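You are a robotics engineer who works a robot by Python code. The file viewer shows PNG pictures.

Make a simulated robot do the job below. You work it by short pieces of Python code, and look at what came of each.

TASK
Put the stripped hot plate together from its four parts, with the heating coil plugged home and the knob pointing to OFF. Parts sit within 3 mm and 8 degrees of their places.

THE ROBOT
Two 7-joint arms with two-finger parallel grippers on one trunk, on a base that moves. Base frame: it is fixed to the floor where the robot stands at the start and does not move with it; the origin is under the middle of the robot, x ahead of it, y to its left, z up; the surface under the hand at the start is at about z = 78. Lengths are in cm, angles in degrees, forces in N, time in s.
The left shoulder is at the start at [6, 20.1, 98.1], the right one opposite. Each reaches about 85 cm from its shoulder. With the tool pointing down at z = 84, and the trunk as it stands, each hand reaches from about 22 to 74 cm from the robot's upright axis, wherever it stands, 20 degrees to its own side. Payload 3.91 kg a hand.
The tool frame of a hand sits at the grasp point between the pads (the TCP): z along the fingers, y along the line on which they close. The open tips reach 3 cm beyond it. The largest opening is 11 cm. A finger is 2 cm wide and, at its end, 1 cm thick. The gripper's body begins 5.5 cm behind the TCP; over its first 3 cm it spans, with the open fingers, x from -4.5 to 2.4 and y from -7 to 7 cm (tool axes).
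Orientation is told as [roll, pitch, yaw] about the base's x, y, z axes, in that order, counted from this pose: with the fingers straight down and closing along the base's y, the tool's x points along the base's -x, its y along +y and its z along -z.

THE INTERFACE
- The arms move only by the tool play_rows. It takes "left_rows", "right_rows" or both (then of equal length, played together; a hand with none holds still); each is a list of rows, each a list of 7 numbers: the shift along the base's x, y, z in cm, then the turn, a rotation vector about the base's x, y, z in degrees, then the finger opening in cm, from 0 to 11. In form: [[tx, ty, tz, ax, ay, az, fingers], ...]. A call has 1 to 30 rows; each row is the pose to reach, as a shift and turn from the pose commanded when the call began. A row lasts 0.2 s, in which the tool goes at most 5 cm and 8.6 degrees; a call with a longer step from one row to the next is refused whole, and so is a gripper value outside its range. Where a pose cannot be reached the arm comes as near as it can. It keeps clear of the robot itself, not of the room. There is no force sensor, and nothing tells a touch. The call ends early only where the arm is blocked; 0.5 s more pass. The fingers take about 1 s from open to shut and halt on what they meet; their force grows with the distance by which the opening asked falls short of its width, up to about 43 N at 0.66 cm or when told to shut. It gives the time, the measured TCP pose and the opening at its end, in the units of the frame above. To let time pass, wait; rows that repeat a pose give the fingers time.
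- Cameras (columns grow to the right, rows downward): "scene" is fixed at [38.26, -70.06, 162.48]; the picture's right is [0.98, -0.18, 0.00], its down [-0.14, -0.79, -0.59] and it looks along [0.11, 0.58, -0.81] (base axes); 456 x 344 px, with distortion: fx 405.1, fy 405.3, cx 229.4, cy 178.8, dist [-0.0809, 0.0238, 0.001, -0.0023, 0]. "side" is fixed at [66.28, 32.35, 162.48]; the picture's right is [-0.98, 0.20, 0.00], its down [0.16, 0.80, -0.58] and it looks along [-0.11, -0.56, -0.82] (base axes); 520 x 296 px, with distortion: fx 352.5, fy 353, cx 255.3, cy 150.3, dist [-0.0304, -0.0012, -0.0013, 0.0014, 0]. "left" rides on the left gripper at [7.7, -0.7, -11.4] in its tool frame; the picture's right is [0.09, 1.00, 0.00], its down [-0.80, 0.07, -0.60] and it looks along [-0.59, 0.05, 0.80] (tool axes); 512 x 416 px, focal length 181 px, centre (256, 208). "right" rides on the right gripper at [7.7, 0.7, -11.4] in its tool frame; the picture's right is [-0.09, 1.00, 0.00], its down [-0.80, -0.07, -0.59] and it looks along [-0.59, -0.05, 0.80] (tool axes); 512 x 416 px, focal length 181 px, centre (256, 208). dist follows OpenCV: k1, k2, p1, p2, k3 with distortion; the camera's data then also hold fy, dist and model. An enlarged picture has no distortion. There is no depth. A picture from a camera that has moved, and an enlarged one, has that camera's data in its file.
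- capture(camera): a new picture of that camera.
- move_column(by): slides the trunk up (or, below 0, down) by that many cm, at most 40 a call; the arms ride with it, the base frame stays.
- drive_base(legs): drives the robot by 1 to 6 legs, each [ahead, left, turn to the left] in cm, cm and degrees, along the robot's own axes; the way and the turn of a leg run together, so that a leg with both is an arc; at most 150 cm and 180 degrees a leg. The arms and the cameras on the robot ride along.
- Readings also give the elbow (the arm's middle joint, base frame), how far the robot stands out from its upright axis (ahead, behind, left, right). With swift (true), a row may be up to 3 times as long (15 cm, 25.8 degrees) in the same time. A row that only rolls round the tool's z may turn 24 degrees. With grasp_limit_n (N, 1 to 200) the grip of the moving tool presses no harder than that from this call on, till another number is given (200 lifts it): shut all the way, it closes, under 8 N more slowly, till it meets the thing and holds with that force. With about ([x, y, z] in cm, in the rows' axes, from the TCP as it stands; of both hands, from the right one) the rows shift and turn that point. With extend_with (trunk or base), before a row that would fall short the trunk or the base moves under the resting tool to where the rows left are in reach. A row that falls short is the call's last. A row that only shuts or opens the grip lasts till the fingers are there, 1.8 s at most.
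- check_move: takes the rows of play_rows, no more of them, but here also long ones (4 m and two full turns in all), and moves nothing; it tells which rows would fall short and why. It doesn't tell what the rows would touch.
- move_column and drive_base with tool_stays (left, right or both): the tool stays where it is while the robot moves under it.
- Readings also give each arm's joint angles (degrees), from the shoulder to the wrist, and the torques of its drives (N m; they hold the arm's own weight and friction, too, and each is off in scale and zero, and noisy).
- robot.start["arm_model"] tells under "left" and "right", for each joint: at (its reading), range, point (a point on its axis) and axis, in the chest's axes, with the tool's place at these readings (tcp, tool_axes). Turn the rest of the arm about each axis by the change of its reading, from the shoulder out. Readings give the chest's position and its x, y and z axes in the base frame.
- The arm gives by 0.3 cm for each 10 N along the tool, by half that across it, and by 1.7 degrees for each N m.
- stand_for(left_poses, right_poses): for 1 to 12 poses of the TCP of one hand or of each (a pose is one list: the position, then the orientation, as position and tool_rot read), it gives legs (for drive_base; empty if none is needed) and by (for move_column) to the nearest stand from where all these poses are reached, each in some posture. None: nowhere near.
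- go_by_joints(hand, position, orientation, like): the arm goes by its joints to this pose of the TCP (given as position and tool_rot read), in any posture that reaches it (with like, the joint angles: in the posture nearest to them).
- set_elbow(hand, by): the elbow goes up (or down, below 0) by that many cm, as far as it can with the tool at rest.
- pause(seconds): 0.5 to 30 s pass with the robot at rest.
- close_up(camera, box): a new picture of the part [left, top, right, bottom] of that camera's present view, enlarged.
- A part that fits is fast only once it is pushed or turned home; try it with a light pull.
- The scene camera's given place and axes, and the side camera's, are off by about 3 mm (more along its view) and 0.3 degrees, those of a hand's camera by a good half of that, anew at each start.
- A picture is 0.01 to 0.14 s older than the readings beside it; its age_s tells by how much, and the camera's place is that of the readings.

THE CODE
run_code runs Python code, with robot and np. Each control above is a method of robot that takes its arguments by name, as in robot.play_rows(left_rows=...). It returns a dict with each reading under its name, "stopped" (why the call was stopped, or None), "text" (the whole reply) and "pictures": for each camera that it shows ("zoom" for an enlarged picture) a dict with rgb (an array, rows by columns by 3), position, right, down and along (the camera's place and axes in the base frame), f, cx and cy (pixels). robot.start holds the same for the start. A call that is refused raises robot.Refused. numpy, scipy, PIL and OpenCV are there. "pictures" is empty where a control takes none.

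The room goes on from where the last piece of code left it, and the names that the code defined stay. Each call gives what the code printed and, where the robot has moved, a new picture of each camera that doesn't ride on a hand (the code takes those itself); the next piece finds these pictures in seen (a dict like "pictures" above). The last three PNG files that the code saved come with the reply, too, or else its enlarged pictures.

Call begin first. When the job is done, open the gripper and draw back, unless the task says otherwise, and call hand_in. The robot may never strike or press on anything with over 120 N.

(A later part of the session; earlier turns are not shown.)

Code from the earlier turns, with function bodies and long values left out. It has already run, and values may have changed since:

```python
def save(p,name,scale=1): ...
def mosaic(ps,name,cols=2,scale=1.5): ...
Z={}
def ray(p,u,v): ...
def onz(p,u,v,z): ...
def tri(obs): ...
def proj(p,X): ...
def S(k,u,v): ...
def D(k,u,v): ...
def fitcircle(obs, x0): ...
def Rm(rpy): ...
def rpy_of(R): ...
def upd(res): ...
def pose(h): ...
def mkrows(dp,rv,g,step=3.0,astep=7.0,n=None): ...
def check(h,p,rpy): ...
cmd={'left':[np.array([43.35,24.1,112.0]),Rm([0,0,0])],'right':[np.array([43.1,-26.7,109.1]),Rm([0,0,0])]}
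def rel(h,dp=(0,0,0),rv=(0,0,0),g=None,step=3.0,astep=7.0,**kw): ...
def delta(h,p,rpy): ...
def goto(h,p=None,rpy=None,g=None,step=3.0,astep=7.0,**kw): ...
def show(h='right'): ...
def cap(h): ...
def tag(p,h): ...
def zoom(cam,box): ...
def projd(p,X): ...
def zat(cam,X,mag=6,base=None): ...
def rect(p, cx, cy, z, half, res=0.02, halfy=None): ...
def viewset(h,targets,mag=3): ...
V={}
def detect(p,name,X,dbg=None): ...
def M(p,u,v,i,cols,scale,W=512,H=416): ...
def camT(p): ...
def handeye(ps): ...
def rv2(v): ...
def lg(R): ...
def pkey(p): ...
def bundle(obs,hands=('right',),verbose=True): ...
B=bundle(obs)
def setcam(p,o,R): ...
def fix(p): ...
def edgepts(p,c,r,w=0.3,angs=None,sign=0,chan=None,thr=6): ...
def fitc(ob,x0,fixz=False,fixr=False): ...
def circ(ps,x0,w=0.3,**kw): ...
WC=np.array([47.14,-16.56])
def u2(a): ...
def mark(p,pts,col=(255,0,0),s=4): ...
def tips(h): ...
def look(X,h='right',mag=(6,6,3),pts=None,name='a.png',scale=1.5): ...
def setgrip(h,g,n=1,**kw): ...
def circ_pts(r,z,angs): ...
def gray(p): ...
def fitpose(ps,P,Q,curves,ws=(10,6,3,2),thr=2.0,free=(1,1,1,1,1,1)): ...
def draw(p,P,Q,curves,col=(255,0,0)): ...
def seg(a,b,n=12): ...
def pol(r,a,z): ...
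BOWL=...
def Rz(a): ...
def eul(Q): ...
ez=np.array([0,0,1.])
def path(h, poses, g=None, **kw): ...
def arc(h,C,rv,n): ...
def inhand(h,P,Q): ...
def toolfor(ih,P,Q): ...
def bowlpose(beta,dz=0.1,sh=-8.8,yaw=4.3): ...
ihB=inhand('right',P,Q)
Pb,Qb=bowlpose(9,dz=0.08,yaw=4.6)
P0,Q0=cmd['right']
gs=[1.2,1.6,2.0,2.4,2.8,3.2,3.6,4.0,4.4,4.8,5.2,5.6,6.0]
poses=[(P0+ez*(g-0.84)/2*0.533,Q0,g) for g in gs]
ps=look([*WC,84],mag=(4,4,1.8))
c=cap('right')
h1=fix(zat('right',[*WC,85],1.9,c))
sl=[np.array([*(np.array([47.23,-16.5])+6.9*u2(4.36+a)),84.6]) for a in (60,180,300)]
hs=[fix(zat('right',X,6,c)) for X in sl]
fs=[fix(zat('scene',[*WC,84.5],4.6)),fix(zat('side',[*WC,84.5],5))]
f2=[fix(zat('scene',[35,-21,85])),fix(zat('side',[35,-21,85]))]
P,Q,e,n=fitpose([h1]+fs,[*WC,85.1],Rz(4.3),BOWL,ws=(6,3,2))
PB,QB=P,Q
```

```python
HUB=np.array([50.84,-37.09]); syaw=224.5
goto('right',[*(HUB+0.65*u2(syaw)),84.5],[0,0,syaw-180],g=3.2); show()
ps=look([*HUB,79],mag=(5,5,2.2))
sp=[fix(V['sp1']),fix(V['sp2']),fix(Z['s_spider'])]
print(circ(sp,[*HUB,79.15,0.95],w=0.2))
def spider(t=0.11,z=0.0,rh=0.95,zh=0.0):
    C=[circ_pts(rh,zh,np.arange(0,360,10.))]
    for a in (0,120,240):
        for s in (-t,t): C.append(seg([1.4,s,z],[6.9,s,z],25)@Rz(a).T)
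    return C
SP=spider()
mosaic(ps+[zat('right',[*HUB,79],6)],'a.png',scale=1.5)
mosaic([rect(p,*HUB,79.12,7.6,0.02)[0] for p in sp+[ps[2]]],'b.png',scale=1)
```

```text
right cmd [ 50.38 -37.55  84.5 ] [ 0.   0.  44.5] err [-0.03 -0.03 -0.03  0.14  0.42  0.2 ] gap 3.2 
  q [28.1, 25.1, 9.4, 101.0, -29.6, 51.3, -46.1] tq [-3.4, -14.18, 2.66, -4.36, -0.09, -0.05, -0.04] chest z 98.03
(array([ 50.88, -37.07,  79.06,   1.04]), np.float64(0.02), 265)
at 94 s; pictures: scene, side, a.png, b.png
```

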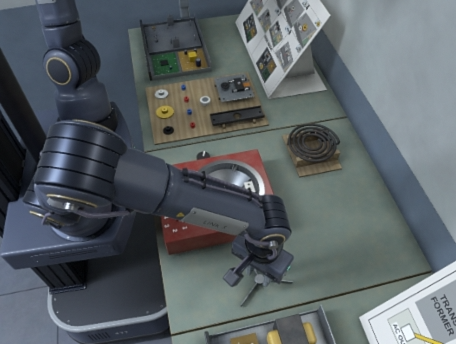

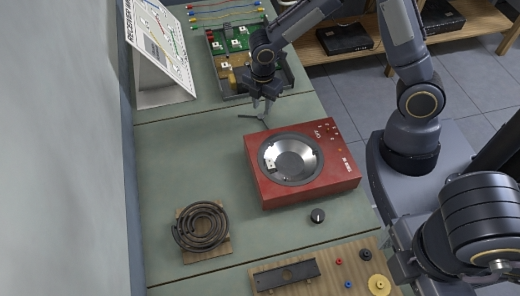

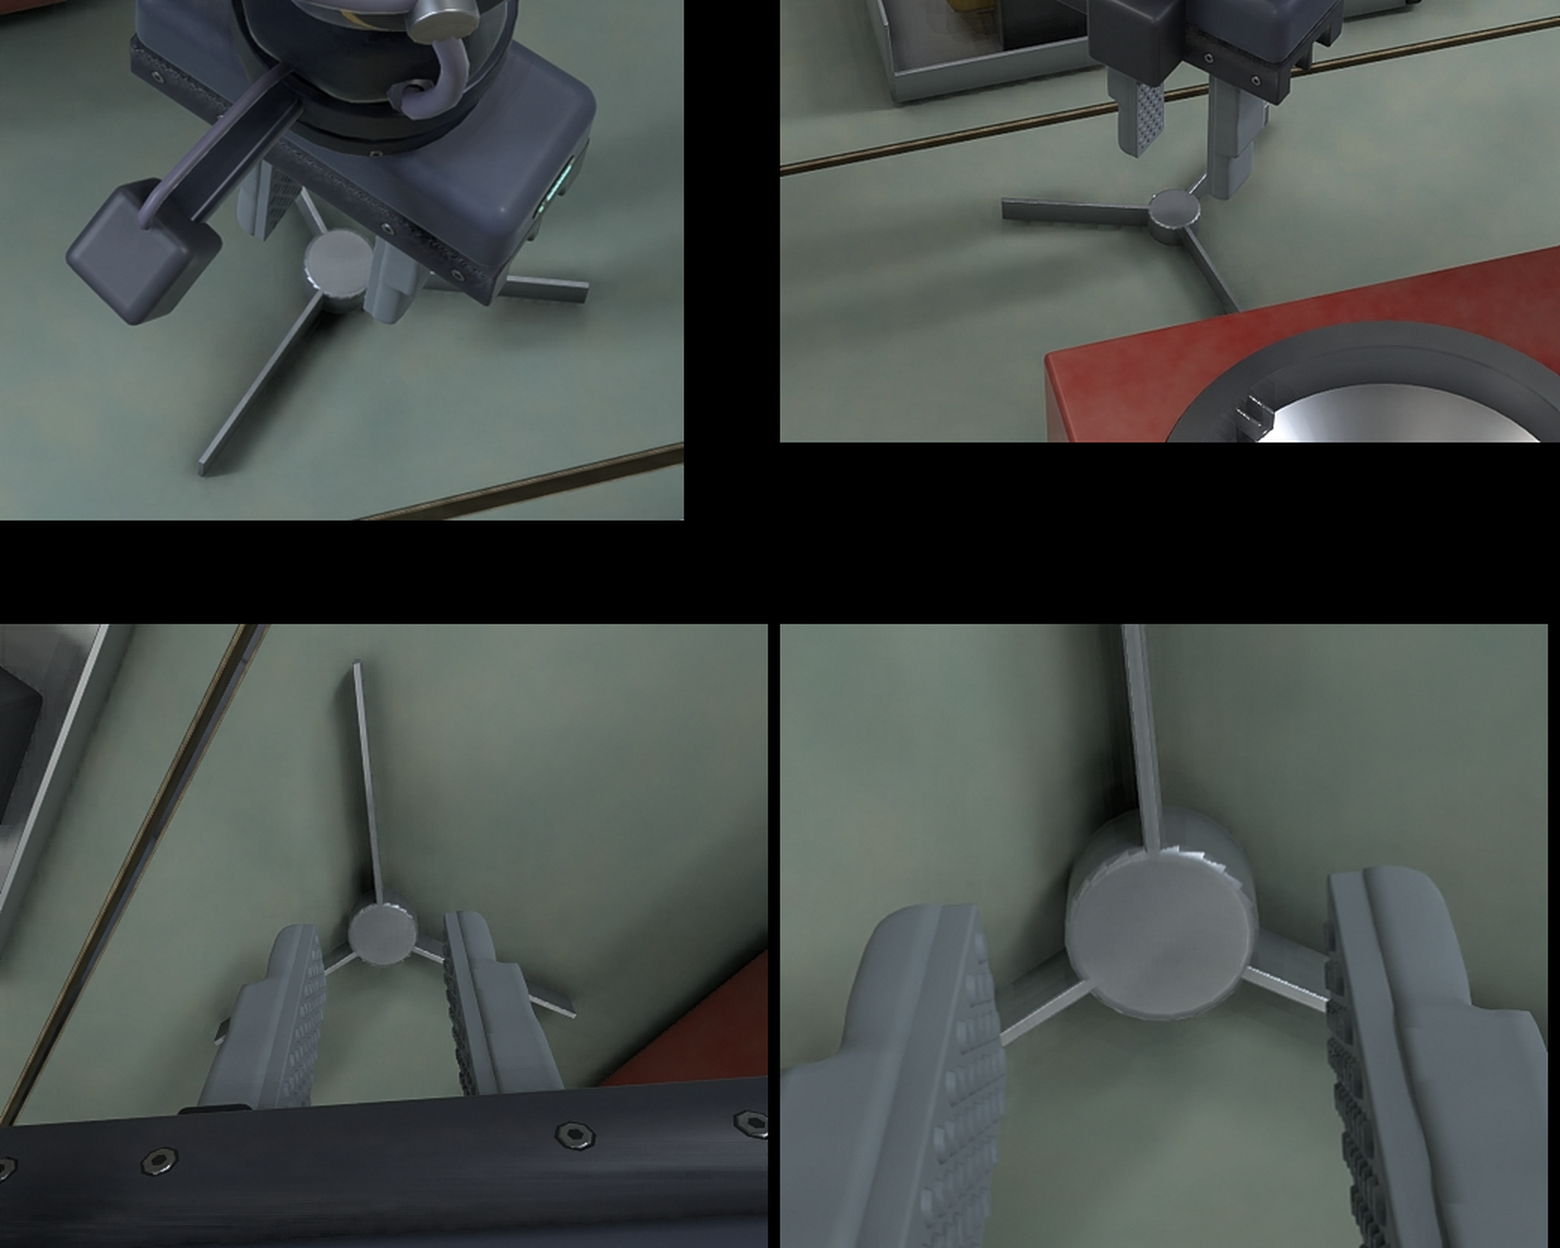

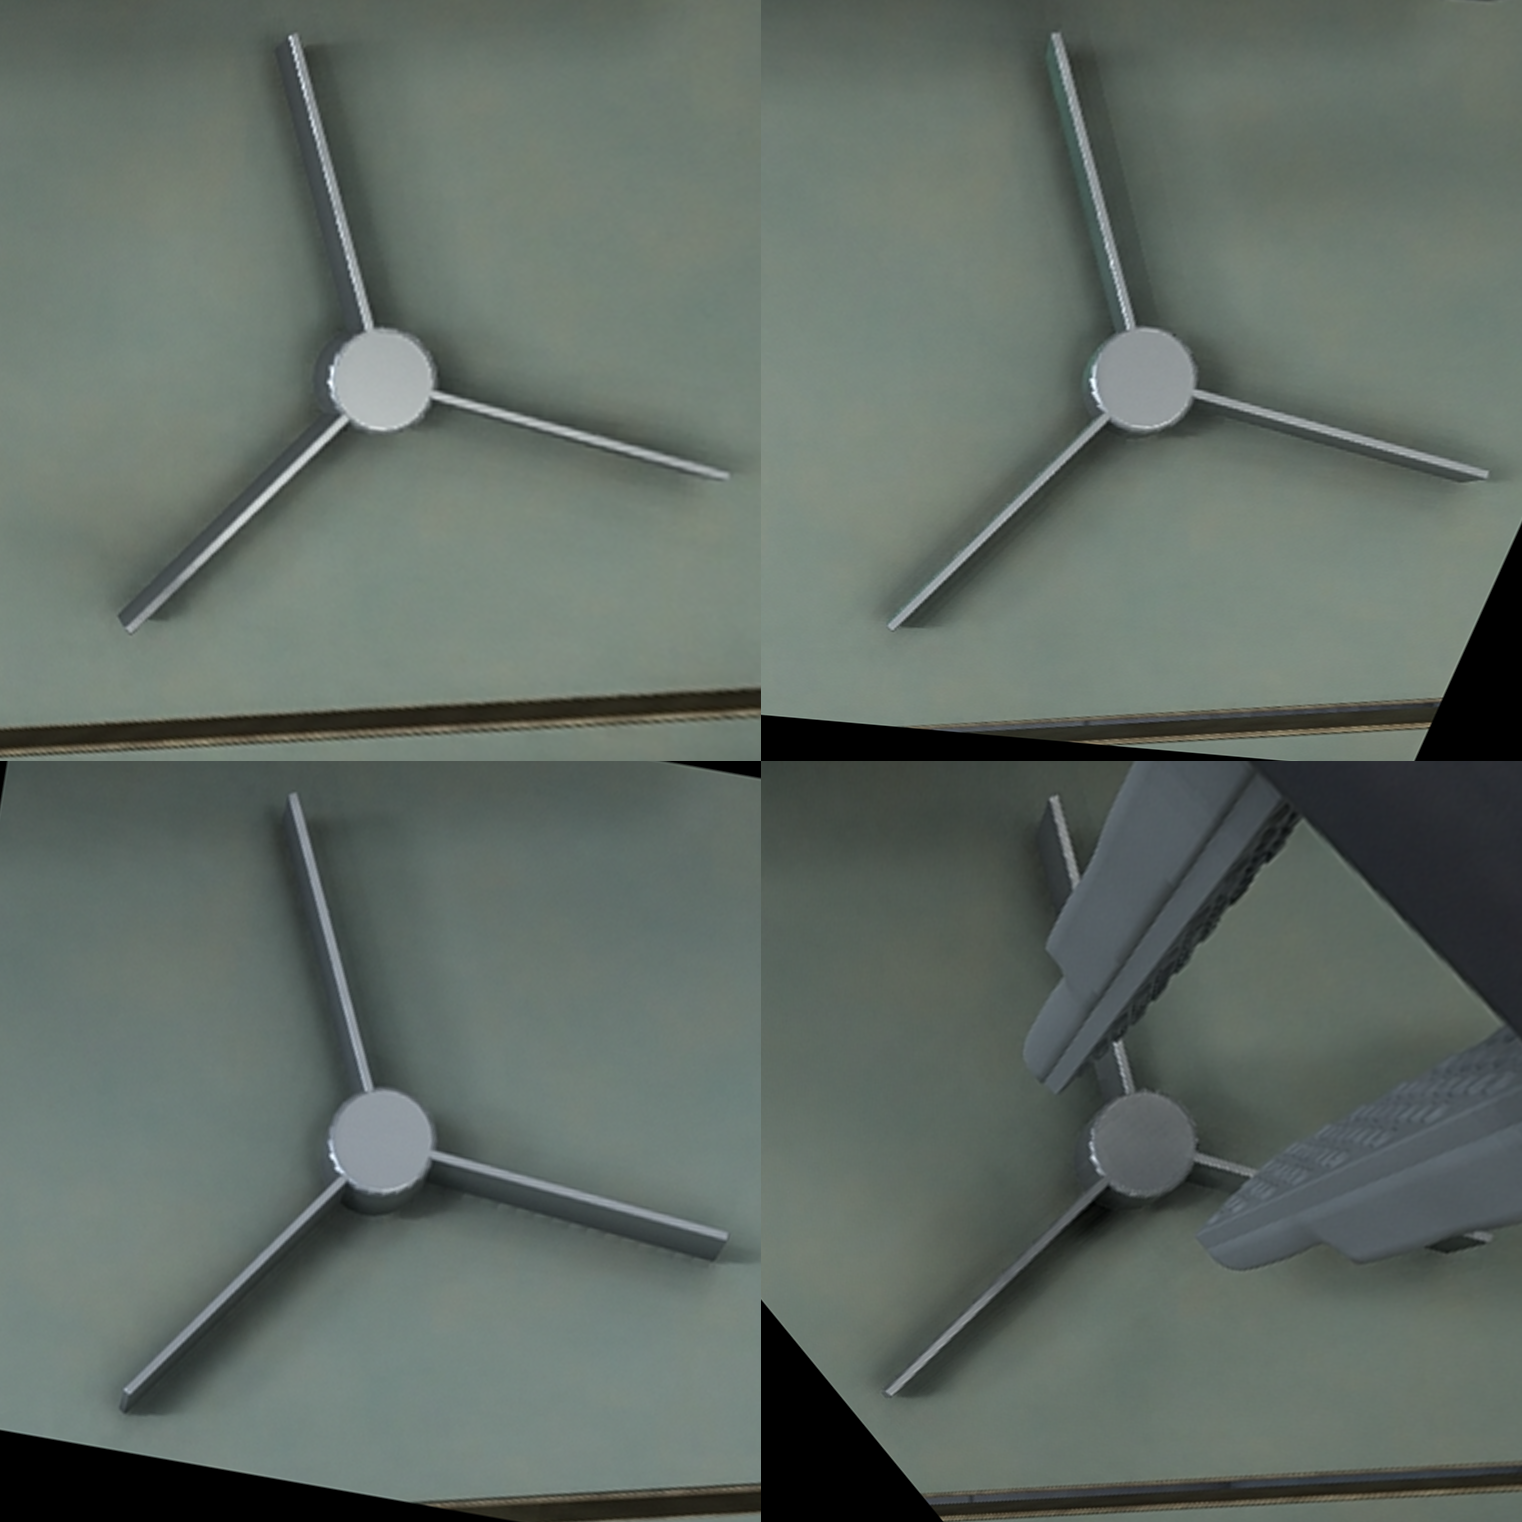

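```python
HUB=np.array([50.88,-37.07])
goto('right',[*(HUB+0.58*u2(syaw)),81.1],step=0.8); show()
setgrip('right',2.5); setgrip('right',0,2,grasp_limit_n=30); show()
rel('right',[0,0,2.0],step=0.7); show()
ps=look([*HUB,81],mag=(5,5,2.2))
SP=spider(0.1,0,1.04,0)
P,Q,e,n=fitpose(ps,[*HUB,81.1],Rz(syaw),SP,ws=(2,1.5)); print(P,eul(Q),e,n)
mosaic([draw(p,P,Q,SP) for p in ps],'a.png',scale=1.7)
```

```text
right cmd [ 50.47 -37.48  81.1 ] [ 0.   0.  44.5] err [-0.05  0.13  0.06  0.14  0.14 -0.1 ] gap 3.2 
  q [28.2, 29.0, 7.9, 102.0, -31.6, 46.4, -44.4] tq [-3.49, -14.17, 2.04, -3.6, -0.1, -0.06, 0.02] chest z 98.03
right cmd [ 50.47 -37.48  81.1 ] [ 0.   0.  44.5] err [-0.05  0.13  0.06  0.14  0.14 -0.1 ] gap 2.08 
  q [28.2, 29.1, 7.9, 101.7, -31.5, 46.7, -44.5] tq [-4.0, -14.66, 2.39, -4.06, -0.03, -0.03, -0.03] chest z 98.02
right cmd [ 50.47 -37.48  83.1 ] [ 0.   0.  44.5] err [-0.09  0.08  0.03  0.29  0.42 -0.1 ] gap 2.08 
  q [27.9, 26.7, 8.7, 101.3, -30.2, 49.5, -45.4] tq [-3.45, -14.39, 2.43, -4.65, 0.0, 0.0, -0.06] chest z 98.02
[ 50.92 -37.04  80.98] [  -0.21    1.67 -135.18] 0.5219703505614739 395
at 98 s; pictures: scene, side, a.png
```

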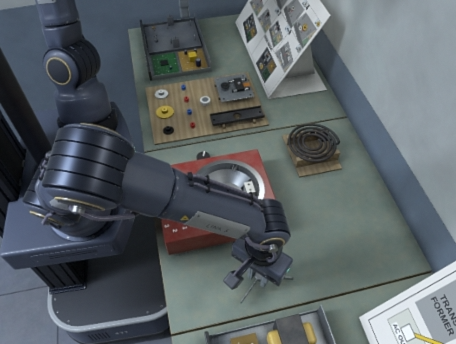

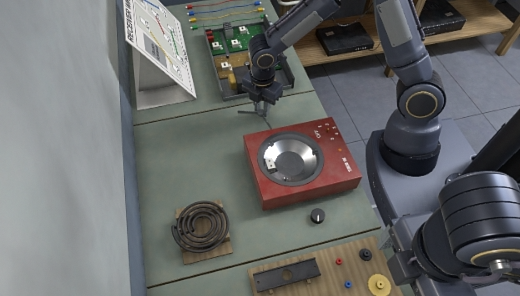

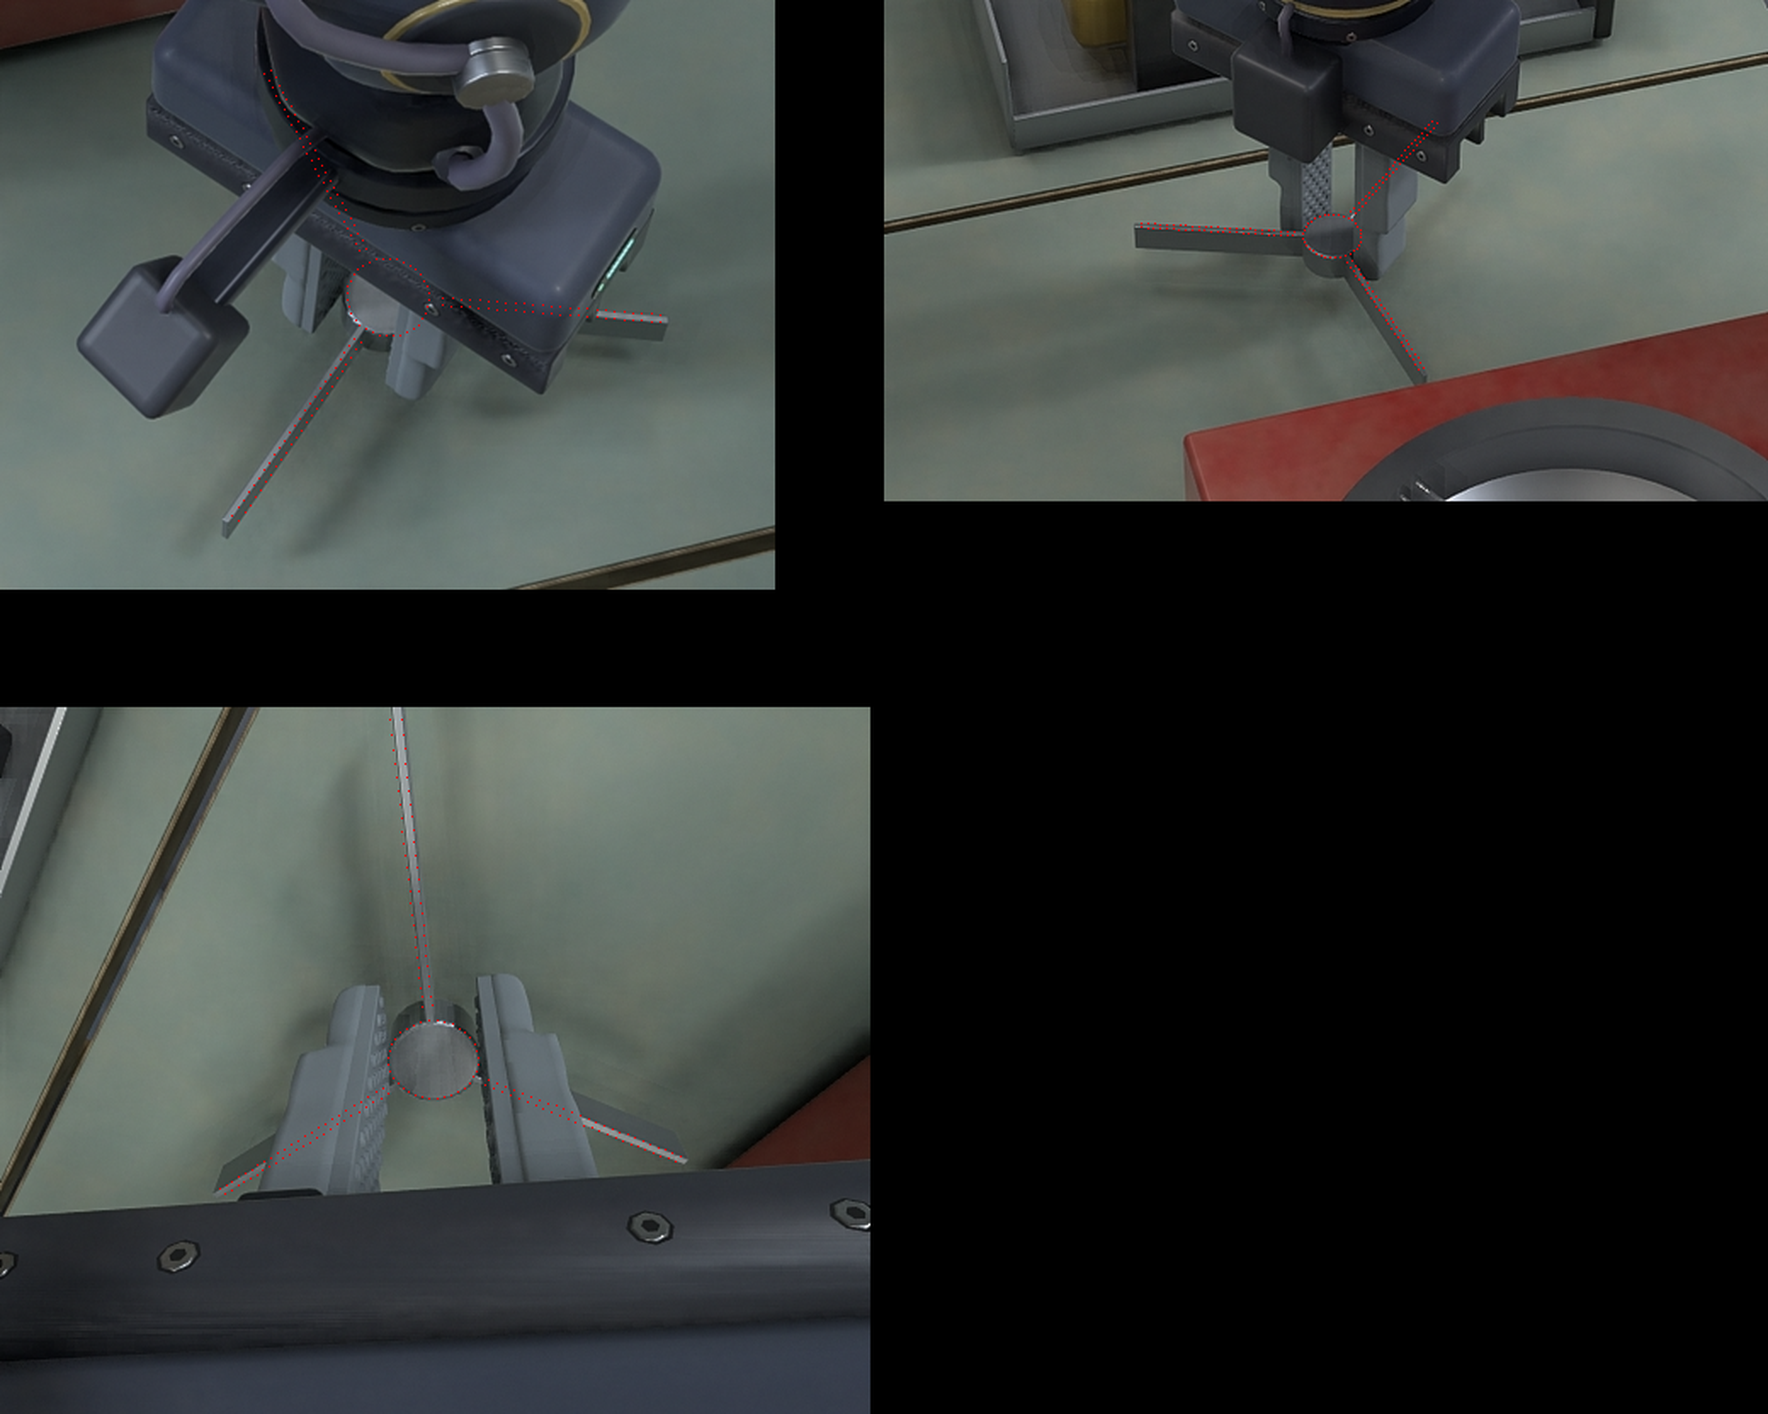

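```python
ihS=inhand('right',P,Q)
rel('right',[0,0,7],step=2)
Ps=np.array([47.23,-16.51,86.8]); Qs=Rz(184.4)
Pt,Qt=toolfor(ihS,Ps,Qs); print(Pt,rpy_of(Qt))
goto('right',[Pt[0],Pt[1],90.1],Qt,step=2.5); goto('right',Pt,step=1); show()
ps=look(Ps-[0,0,1],mag=(5,5,1.9))
P,Q,e,n=fitpose(ps,Ps,Qs,SP,ws=(3,2,1.5)); print(P,eul(Q),e,n)
c=cap('right'); hs=[fix(zat('right',X+[0,0,.6],6,c)) for X in sl]
mosaic([draw(p,P,Q,SP) for p in ps],'a.png',scale=1.7); mosaic(hs,'b.png',cols=3,scale=1.2)
```

```text
[ 46.66 -16.54  88.94] [-0.21  1.67  4.07]
right cmd [ 46.66 -16.54  88.94] [-0.21  1.67  4.07] err [ 0.11 -0.08 -0.04  0.32 -0.04  0.12] gap 2.08 
  q [-1.8, 21.8, 12.6, 113.3, -29.0, 55.7, 28.6] tq [-3.66, -10.68, 2.38, -4.97, 0.01, 0.05, -0.04] chest z 98.09
[ 47.24 -16.51  86.9 ] [   0.06   -1.44 -175.71] 0.26077641395873574 420
at 102 s; pictures: scene, side, a.png, b.png
```

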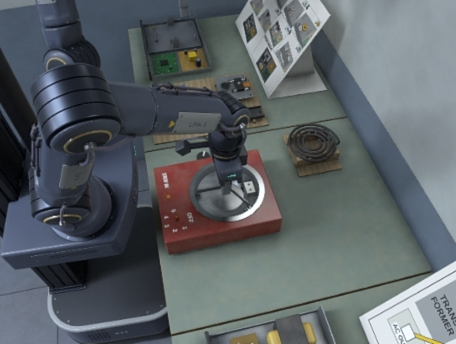

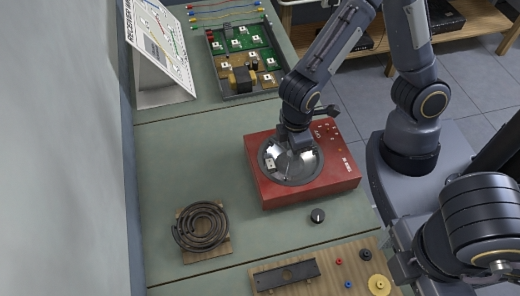

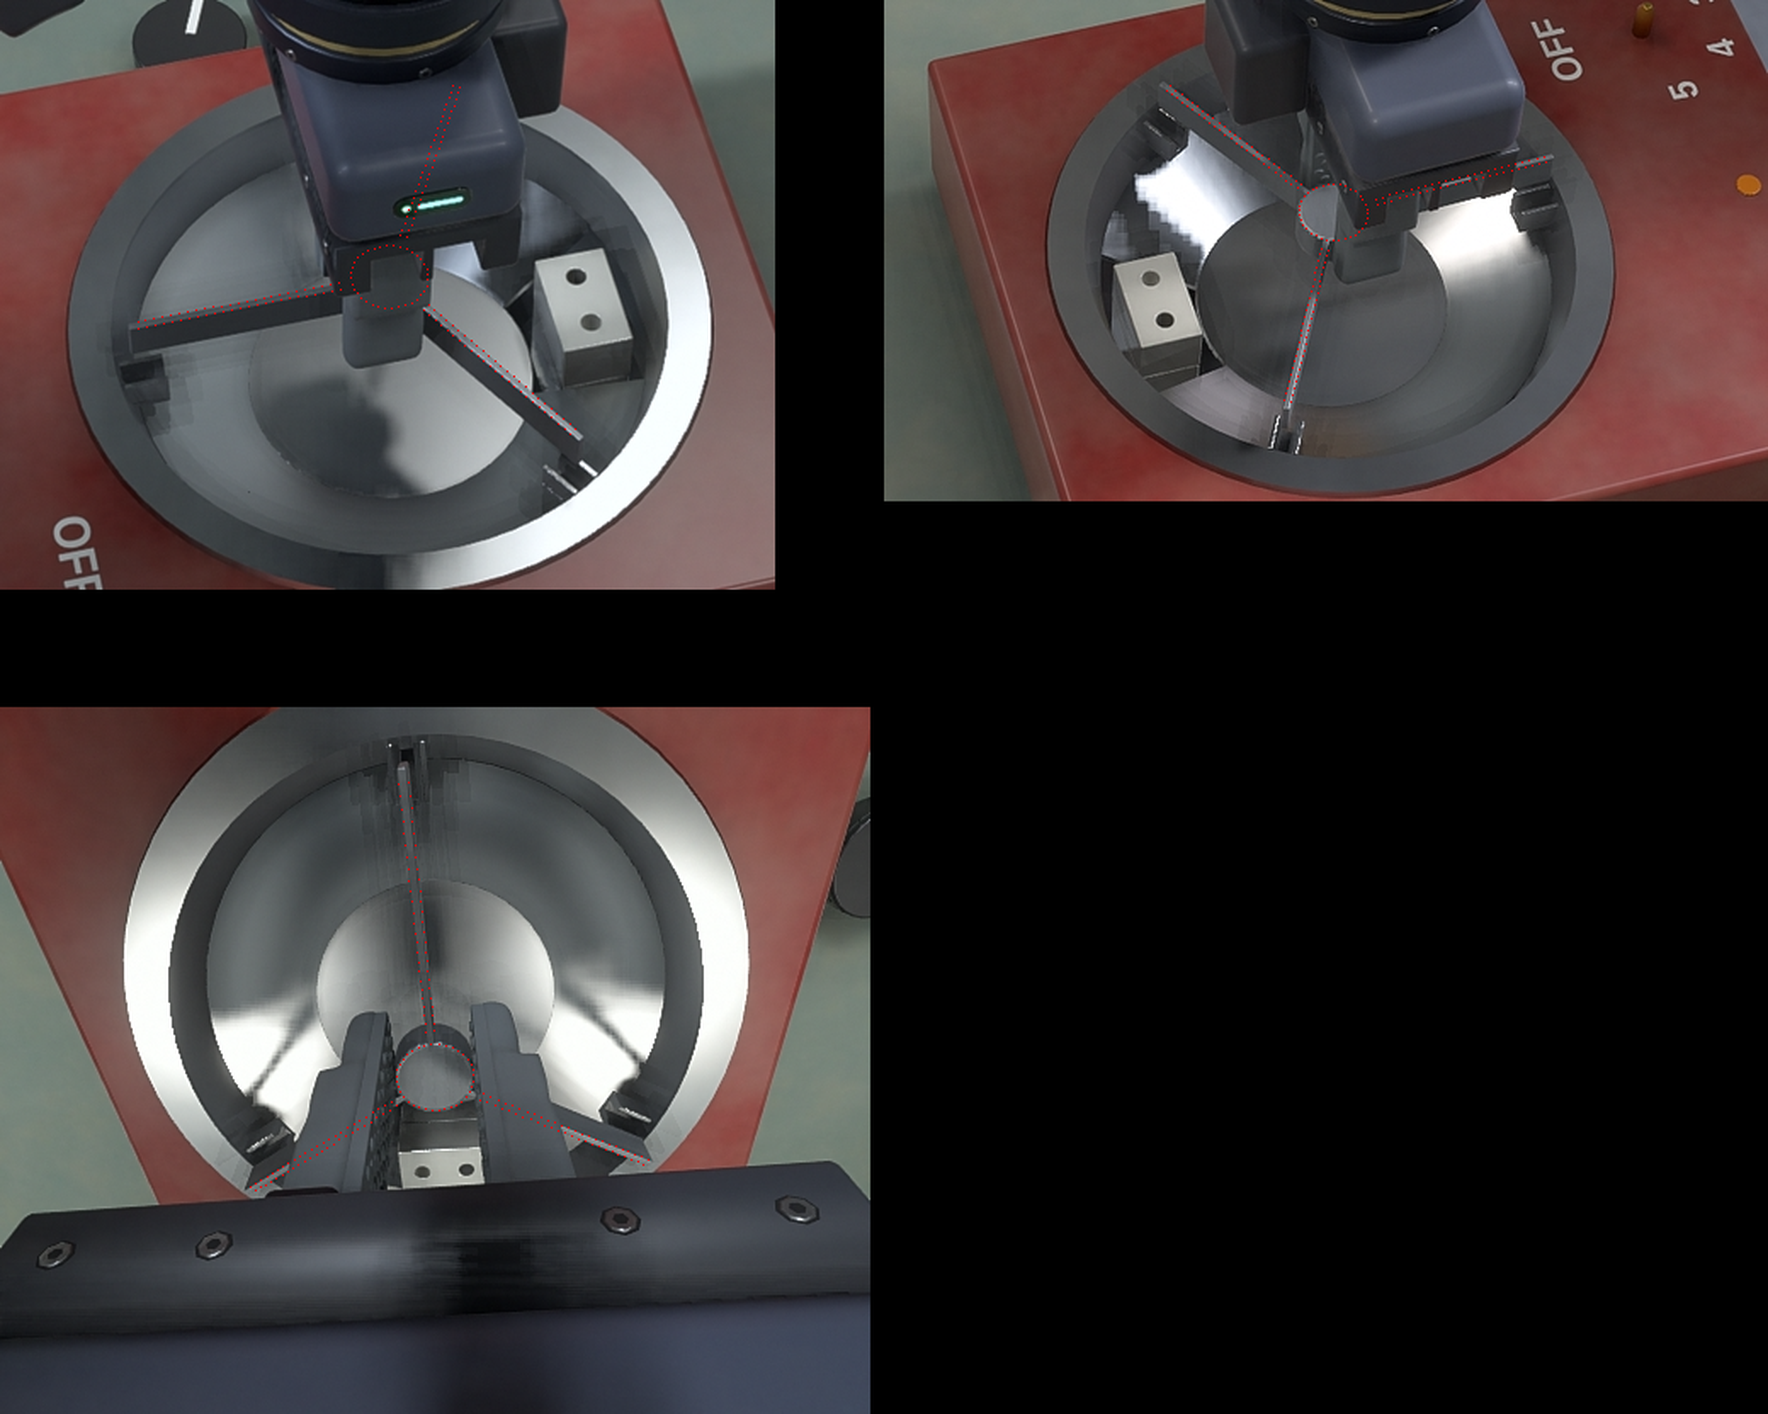

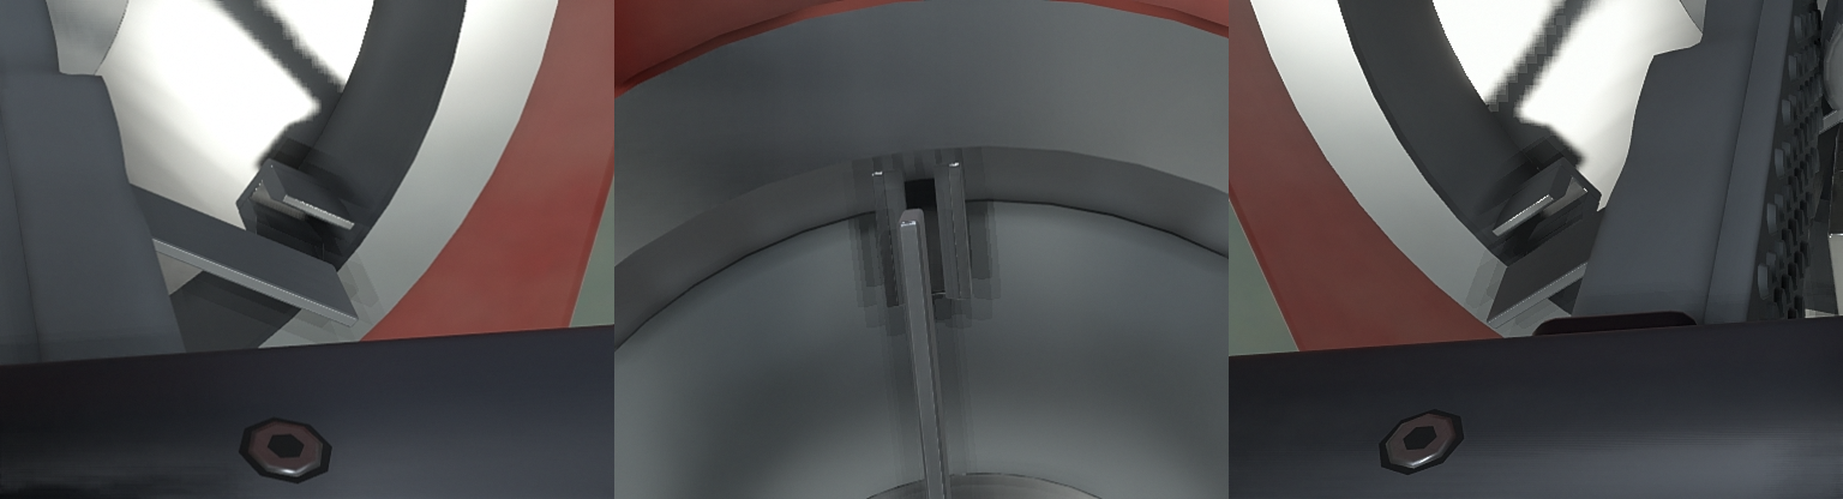

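```python
ihS=inhand('right',P,Q)
Ps=np.array([47.23,-16.51,86.2]); goto('right',*toolfor(ihS,Ps,Qs),step=0.4)
Ps=np.array([47.23,-16.51,85.4]); goto('right',*toolfor(ihS,Ps,Qs),step=0.25); show()
ps=look(Ps-[0,0,.5],mag=(5,5,1.9))
P,Q,e,n=fitpose(ps,Ps,Qs,SP,ws=(3,2,1.5)); print(P,eul(Q),e,n)
c=cap('right'); hs=[fix(zat('right',X+[0,0,.3],6,c)) for X in sl]
mosaic(ps,'a.png',scale=1.7); mosaic(hs,'b.png',cols=3,scale=1.2)
```

```text
right cmd [ 46.6  -16.54  87.43] [-0.15  0.22  4.18] err [-0.07  0.09  0.08  0.05 -0.02  0.12] gap 2.08 
  q [-2.0, 22.7, 11.6, 115.5, -31.3, 51.5, 30.5] tq [-2.97, -10.73, 2.45, -4.18, -0.02, -0.08, -0.07] chest z 98.08
[ 47.18 -16.49  85.42] [   0.07   -0.09 -175.61] 0.25307775511303443 425
at 104 s; pictures: scene, side, a.png, b.png
```

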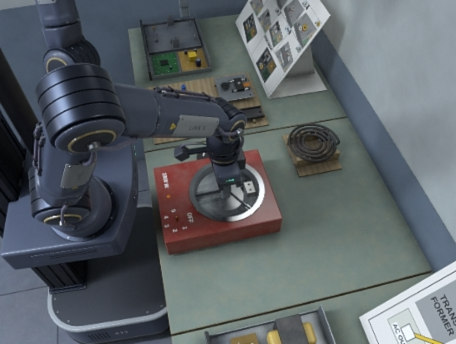

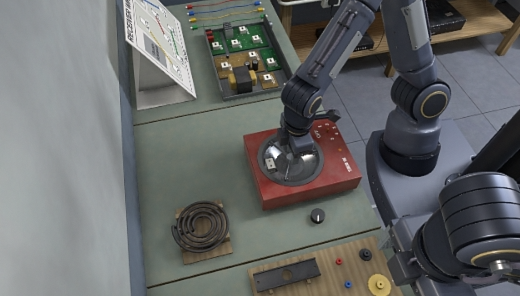

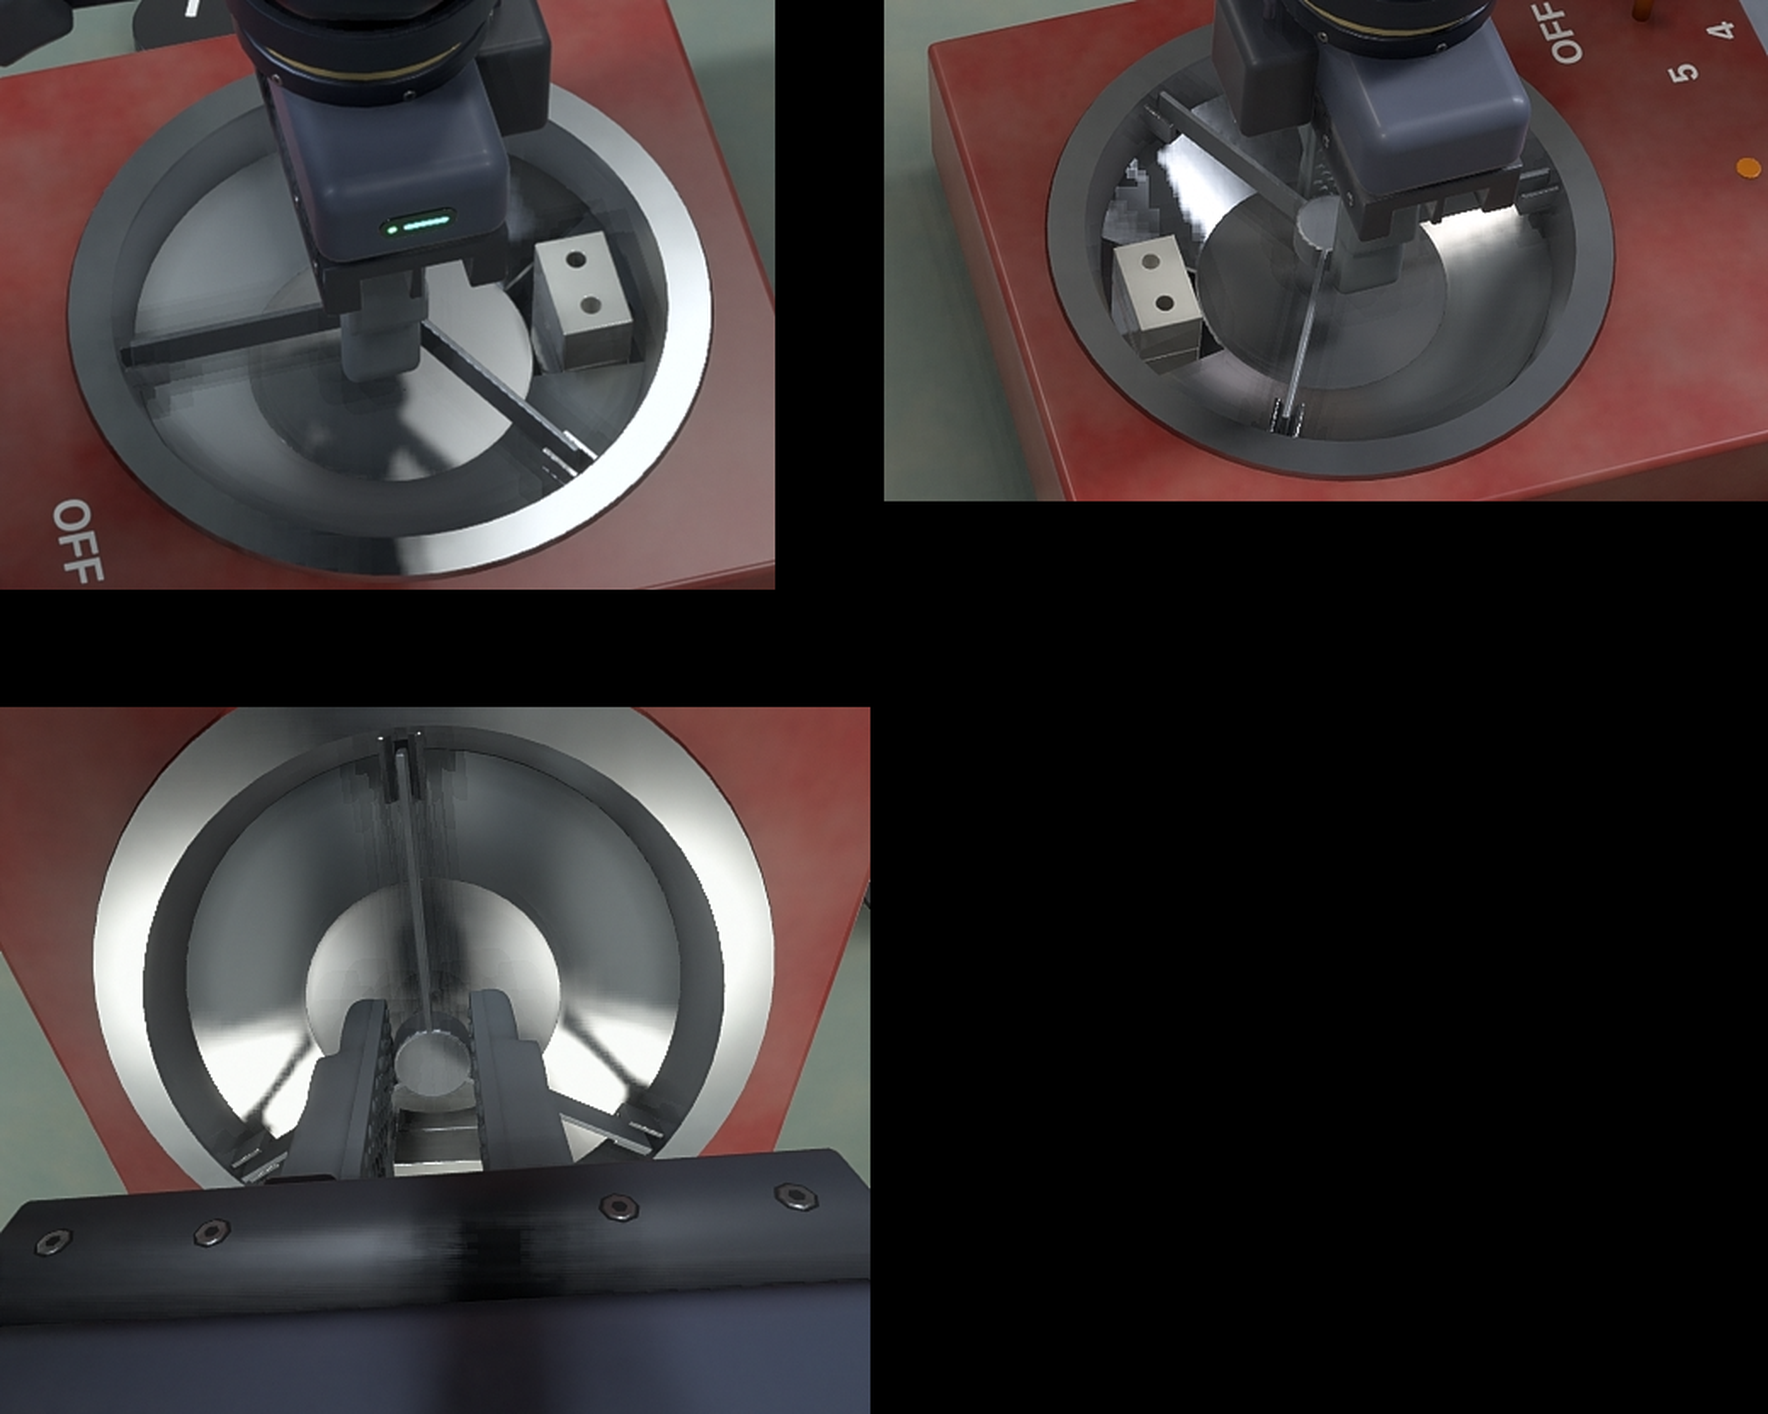

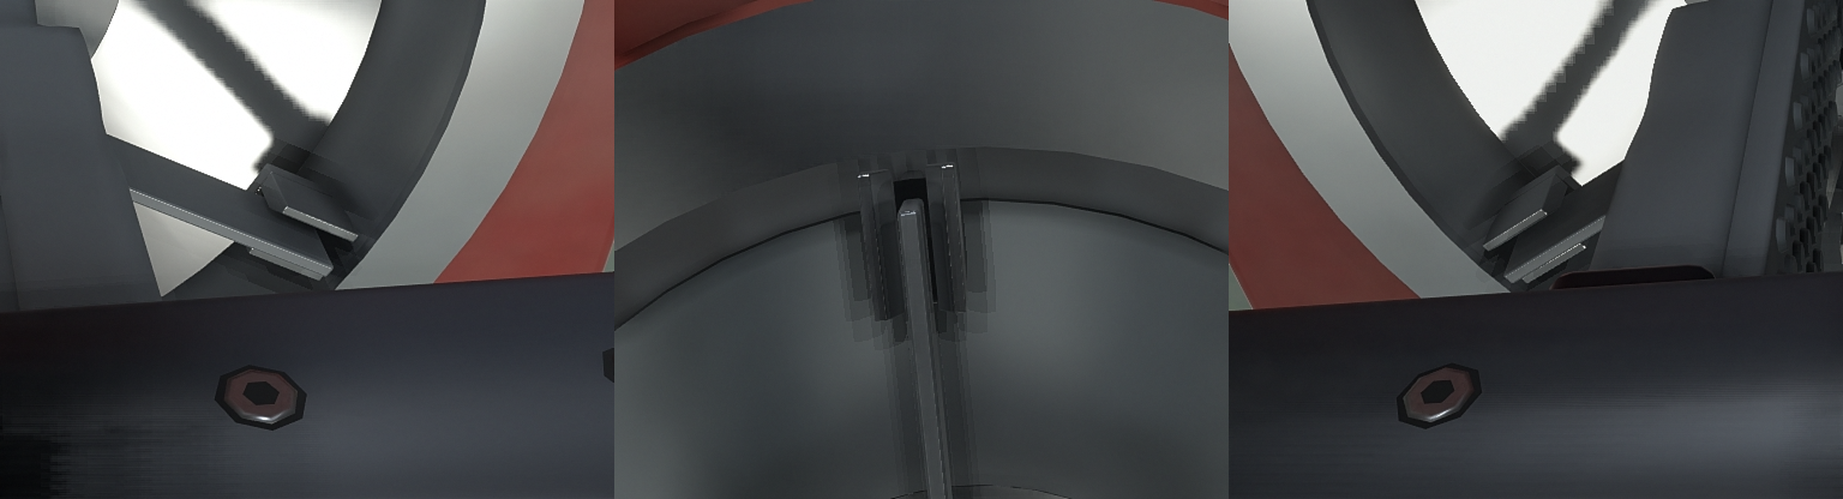

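```python
rel('right',[0.03,0,-0.2]); show()
setgrip('right',3.2,2); rel('right',[0,0,4],step=1); 
ps=look(Ps-[0,0,.5],mag=(5,5,1.9))
P,Q,e,n=fitpose(ps,[47.2,-16.5,85.1],Qs,SP,ws=(4,3,2,1.5)); print(P,eul(Q),e,n); PS,QS=P,Q
P,Q,e,n=fitpose(ps,PB,QB,BOWL,ws=(3,2)); print('bowl',P,eul(Q),e,n)
c=cap('right'); hs=[fix(zat('right',X+[0,0,.3],6,c)) for X in sl]
mosaic([draw(p,PS,QS,SP) for p in ps],'a.png',scale=1.7); mosaic(hs,'b.png',cols=3,scale=1.2)
```

```text
right cmd [ 46.63 -16.54  87.23] [-0.15  0.22  4.18] err [-0.07  0.02  0.11  0.26 -0.1   0.02] gap 2.08 
  q [-2.0, 22.8, 11.5, 115.7, -31.4, 51.0, 30.6] tq [-2.85, -10.26, 2.24, -3.88, 0.07, 0.26, -0.08] chest z 98.09
[ 47.22 -16.48  85.24] [   0.92   -0.98 -175.48] 0.345475991124428 443
bowl [ 47.22 -16.51  85.11] [-0.19 -0.06  4.65] 0.26283344020790356 1027
at 108 s; pictures: scene, side, a.png, b.png
```

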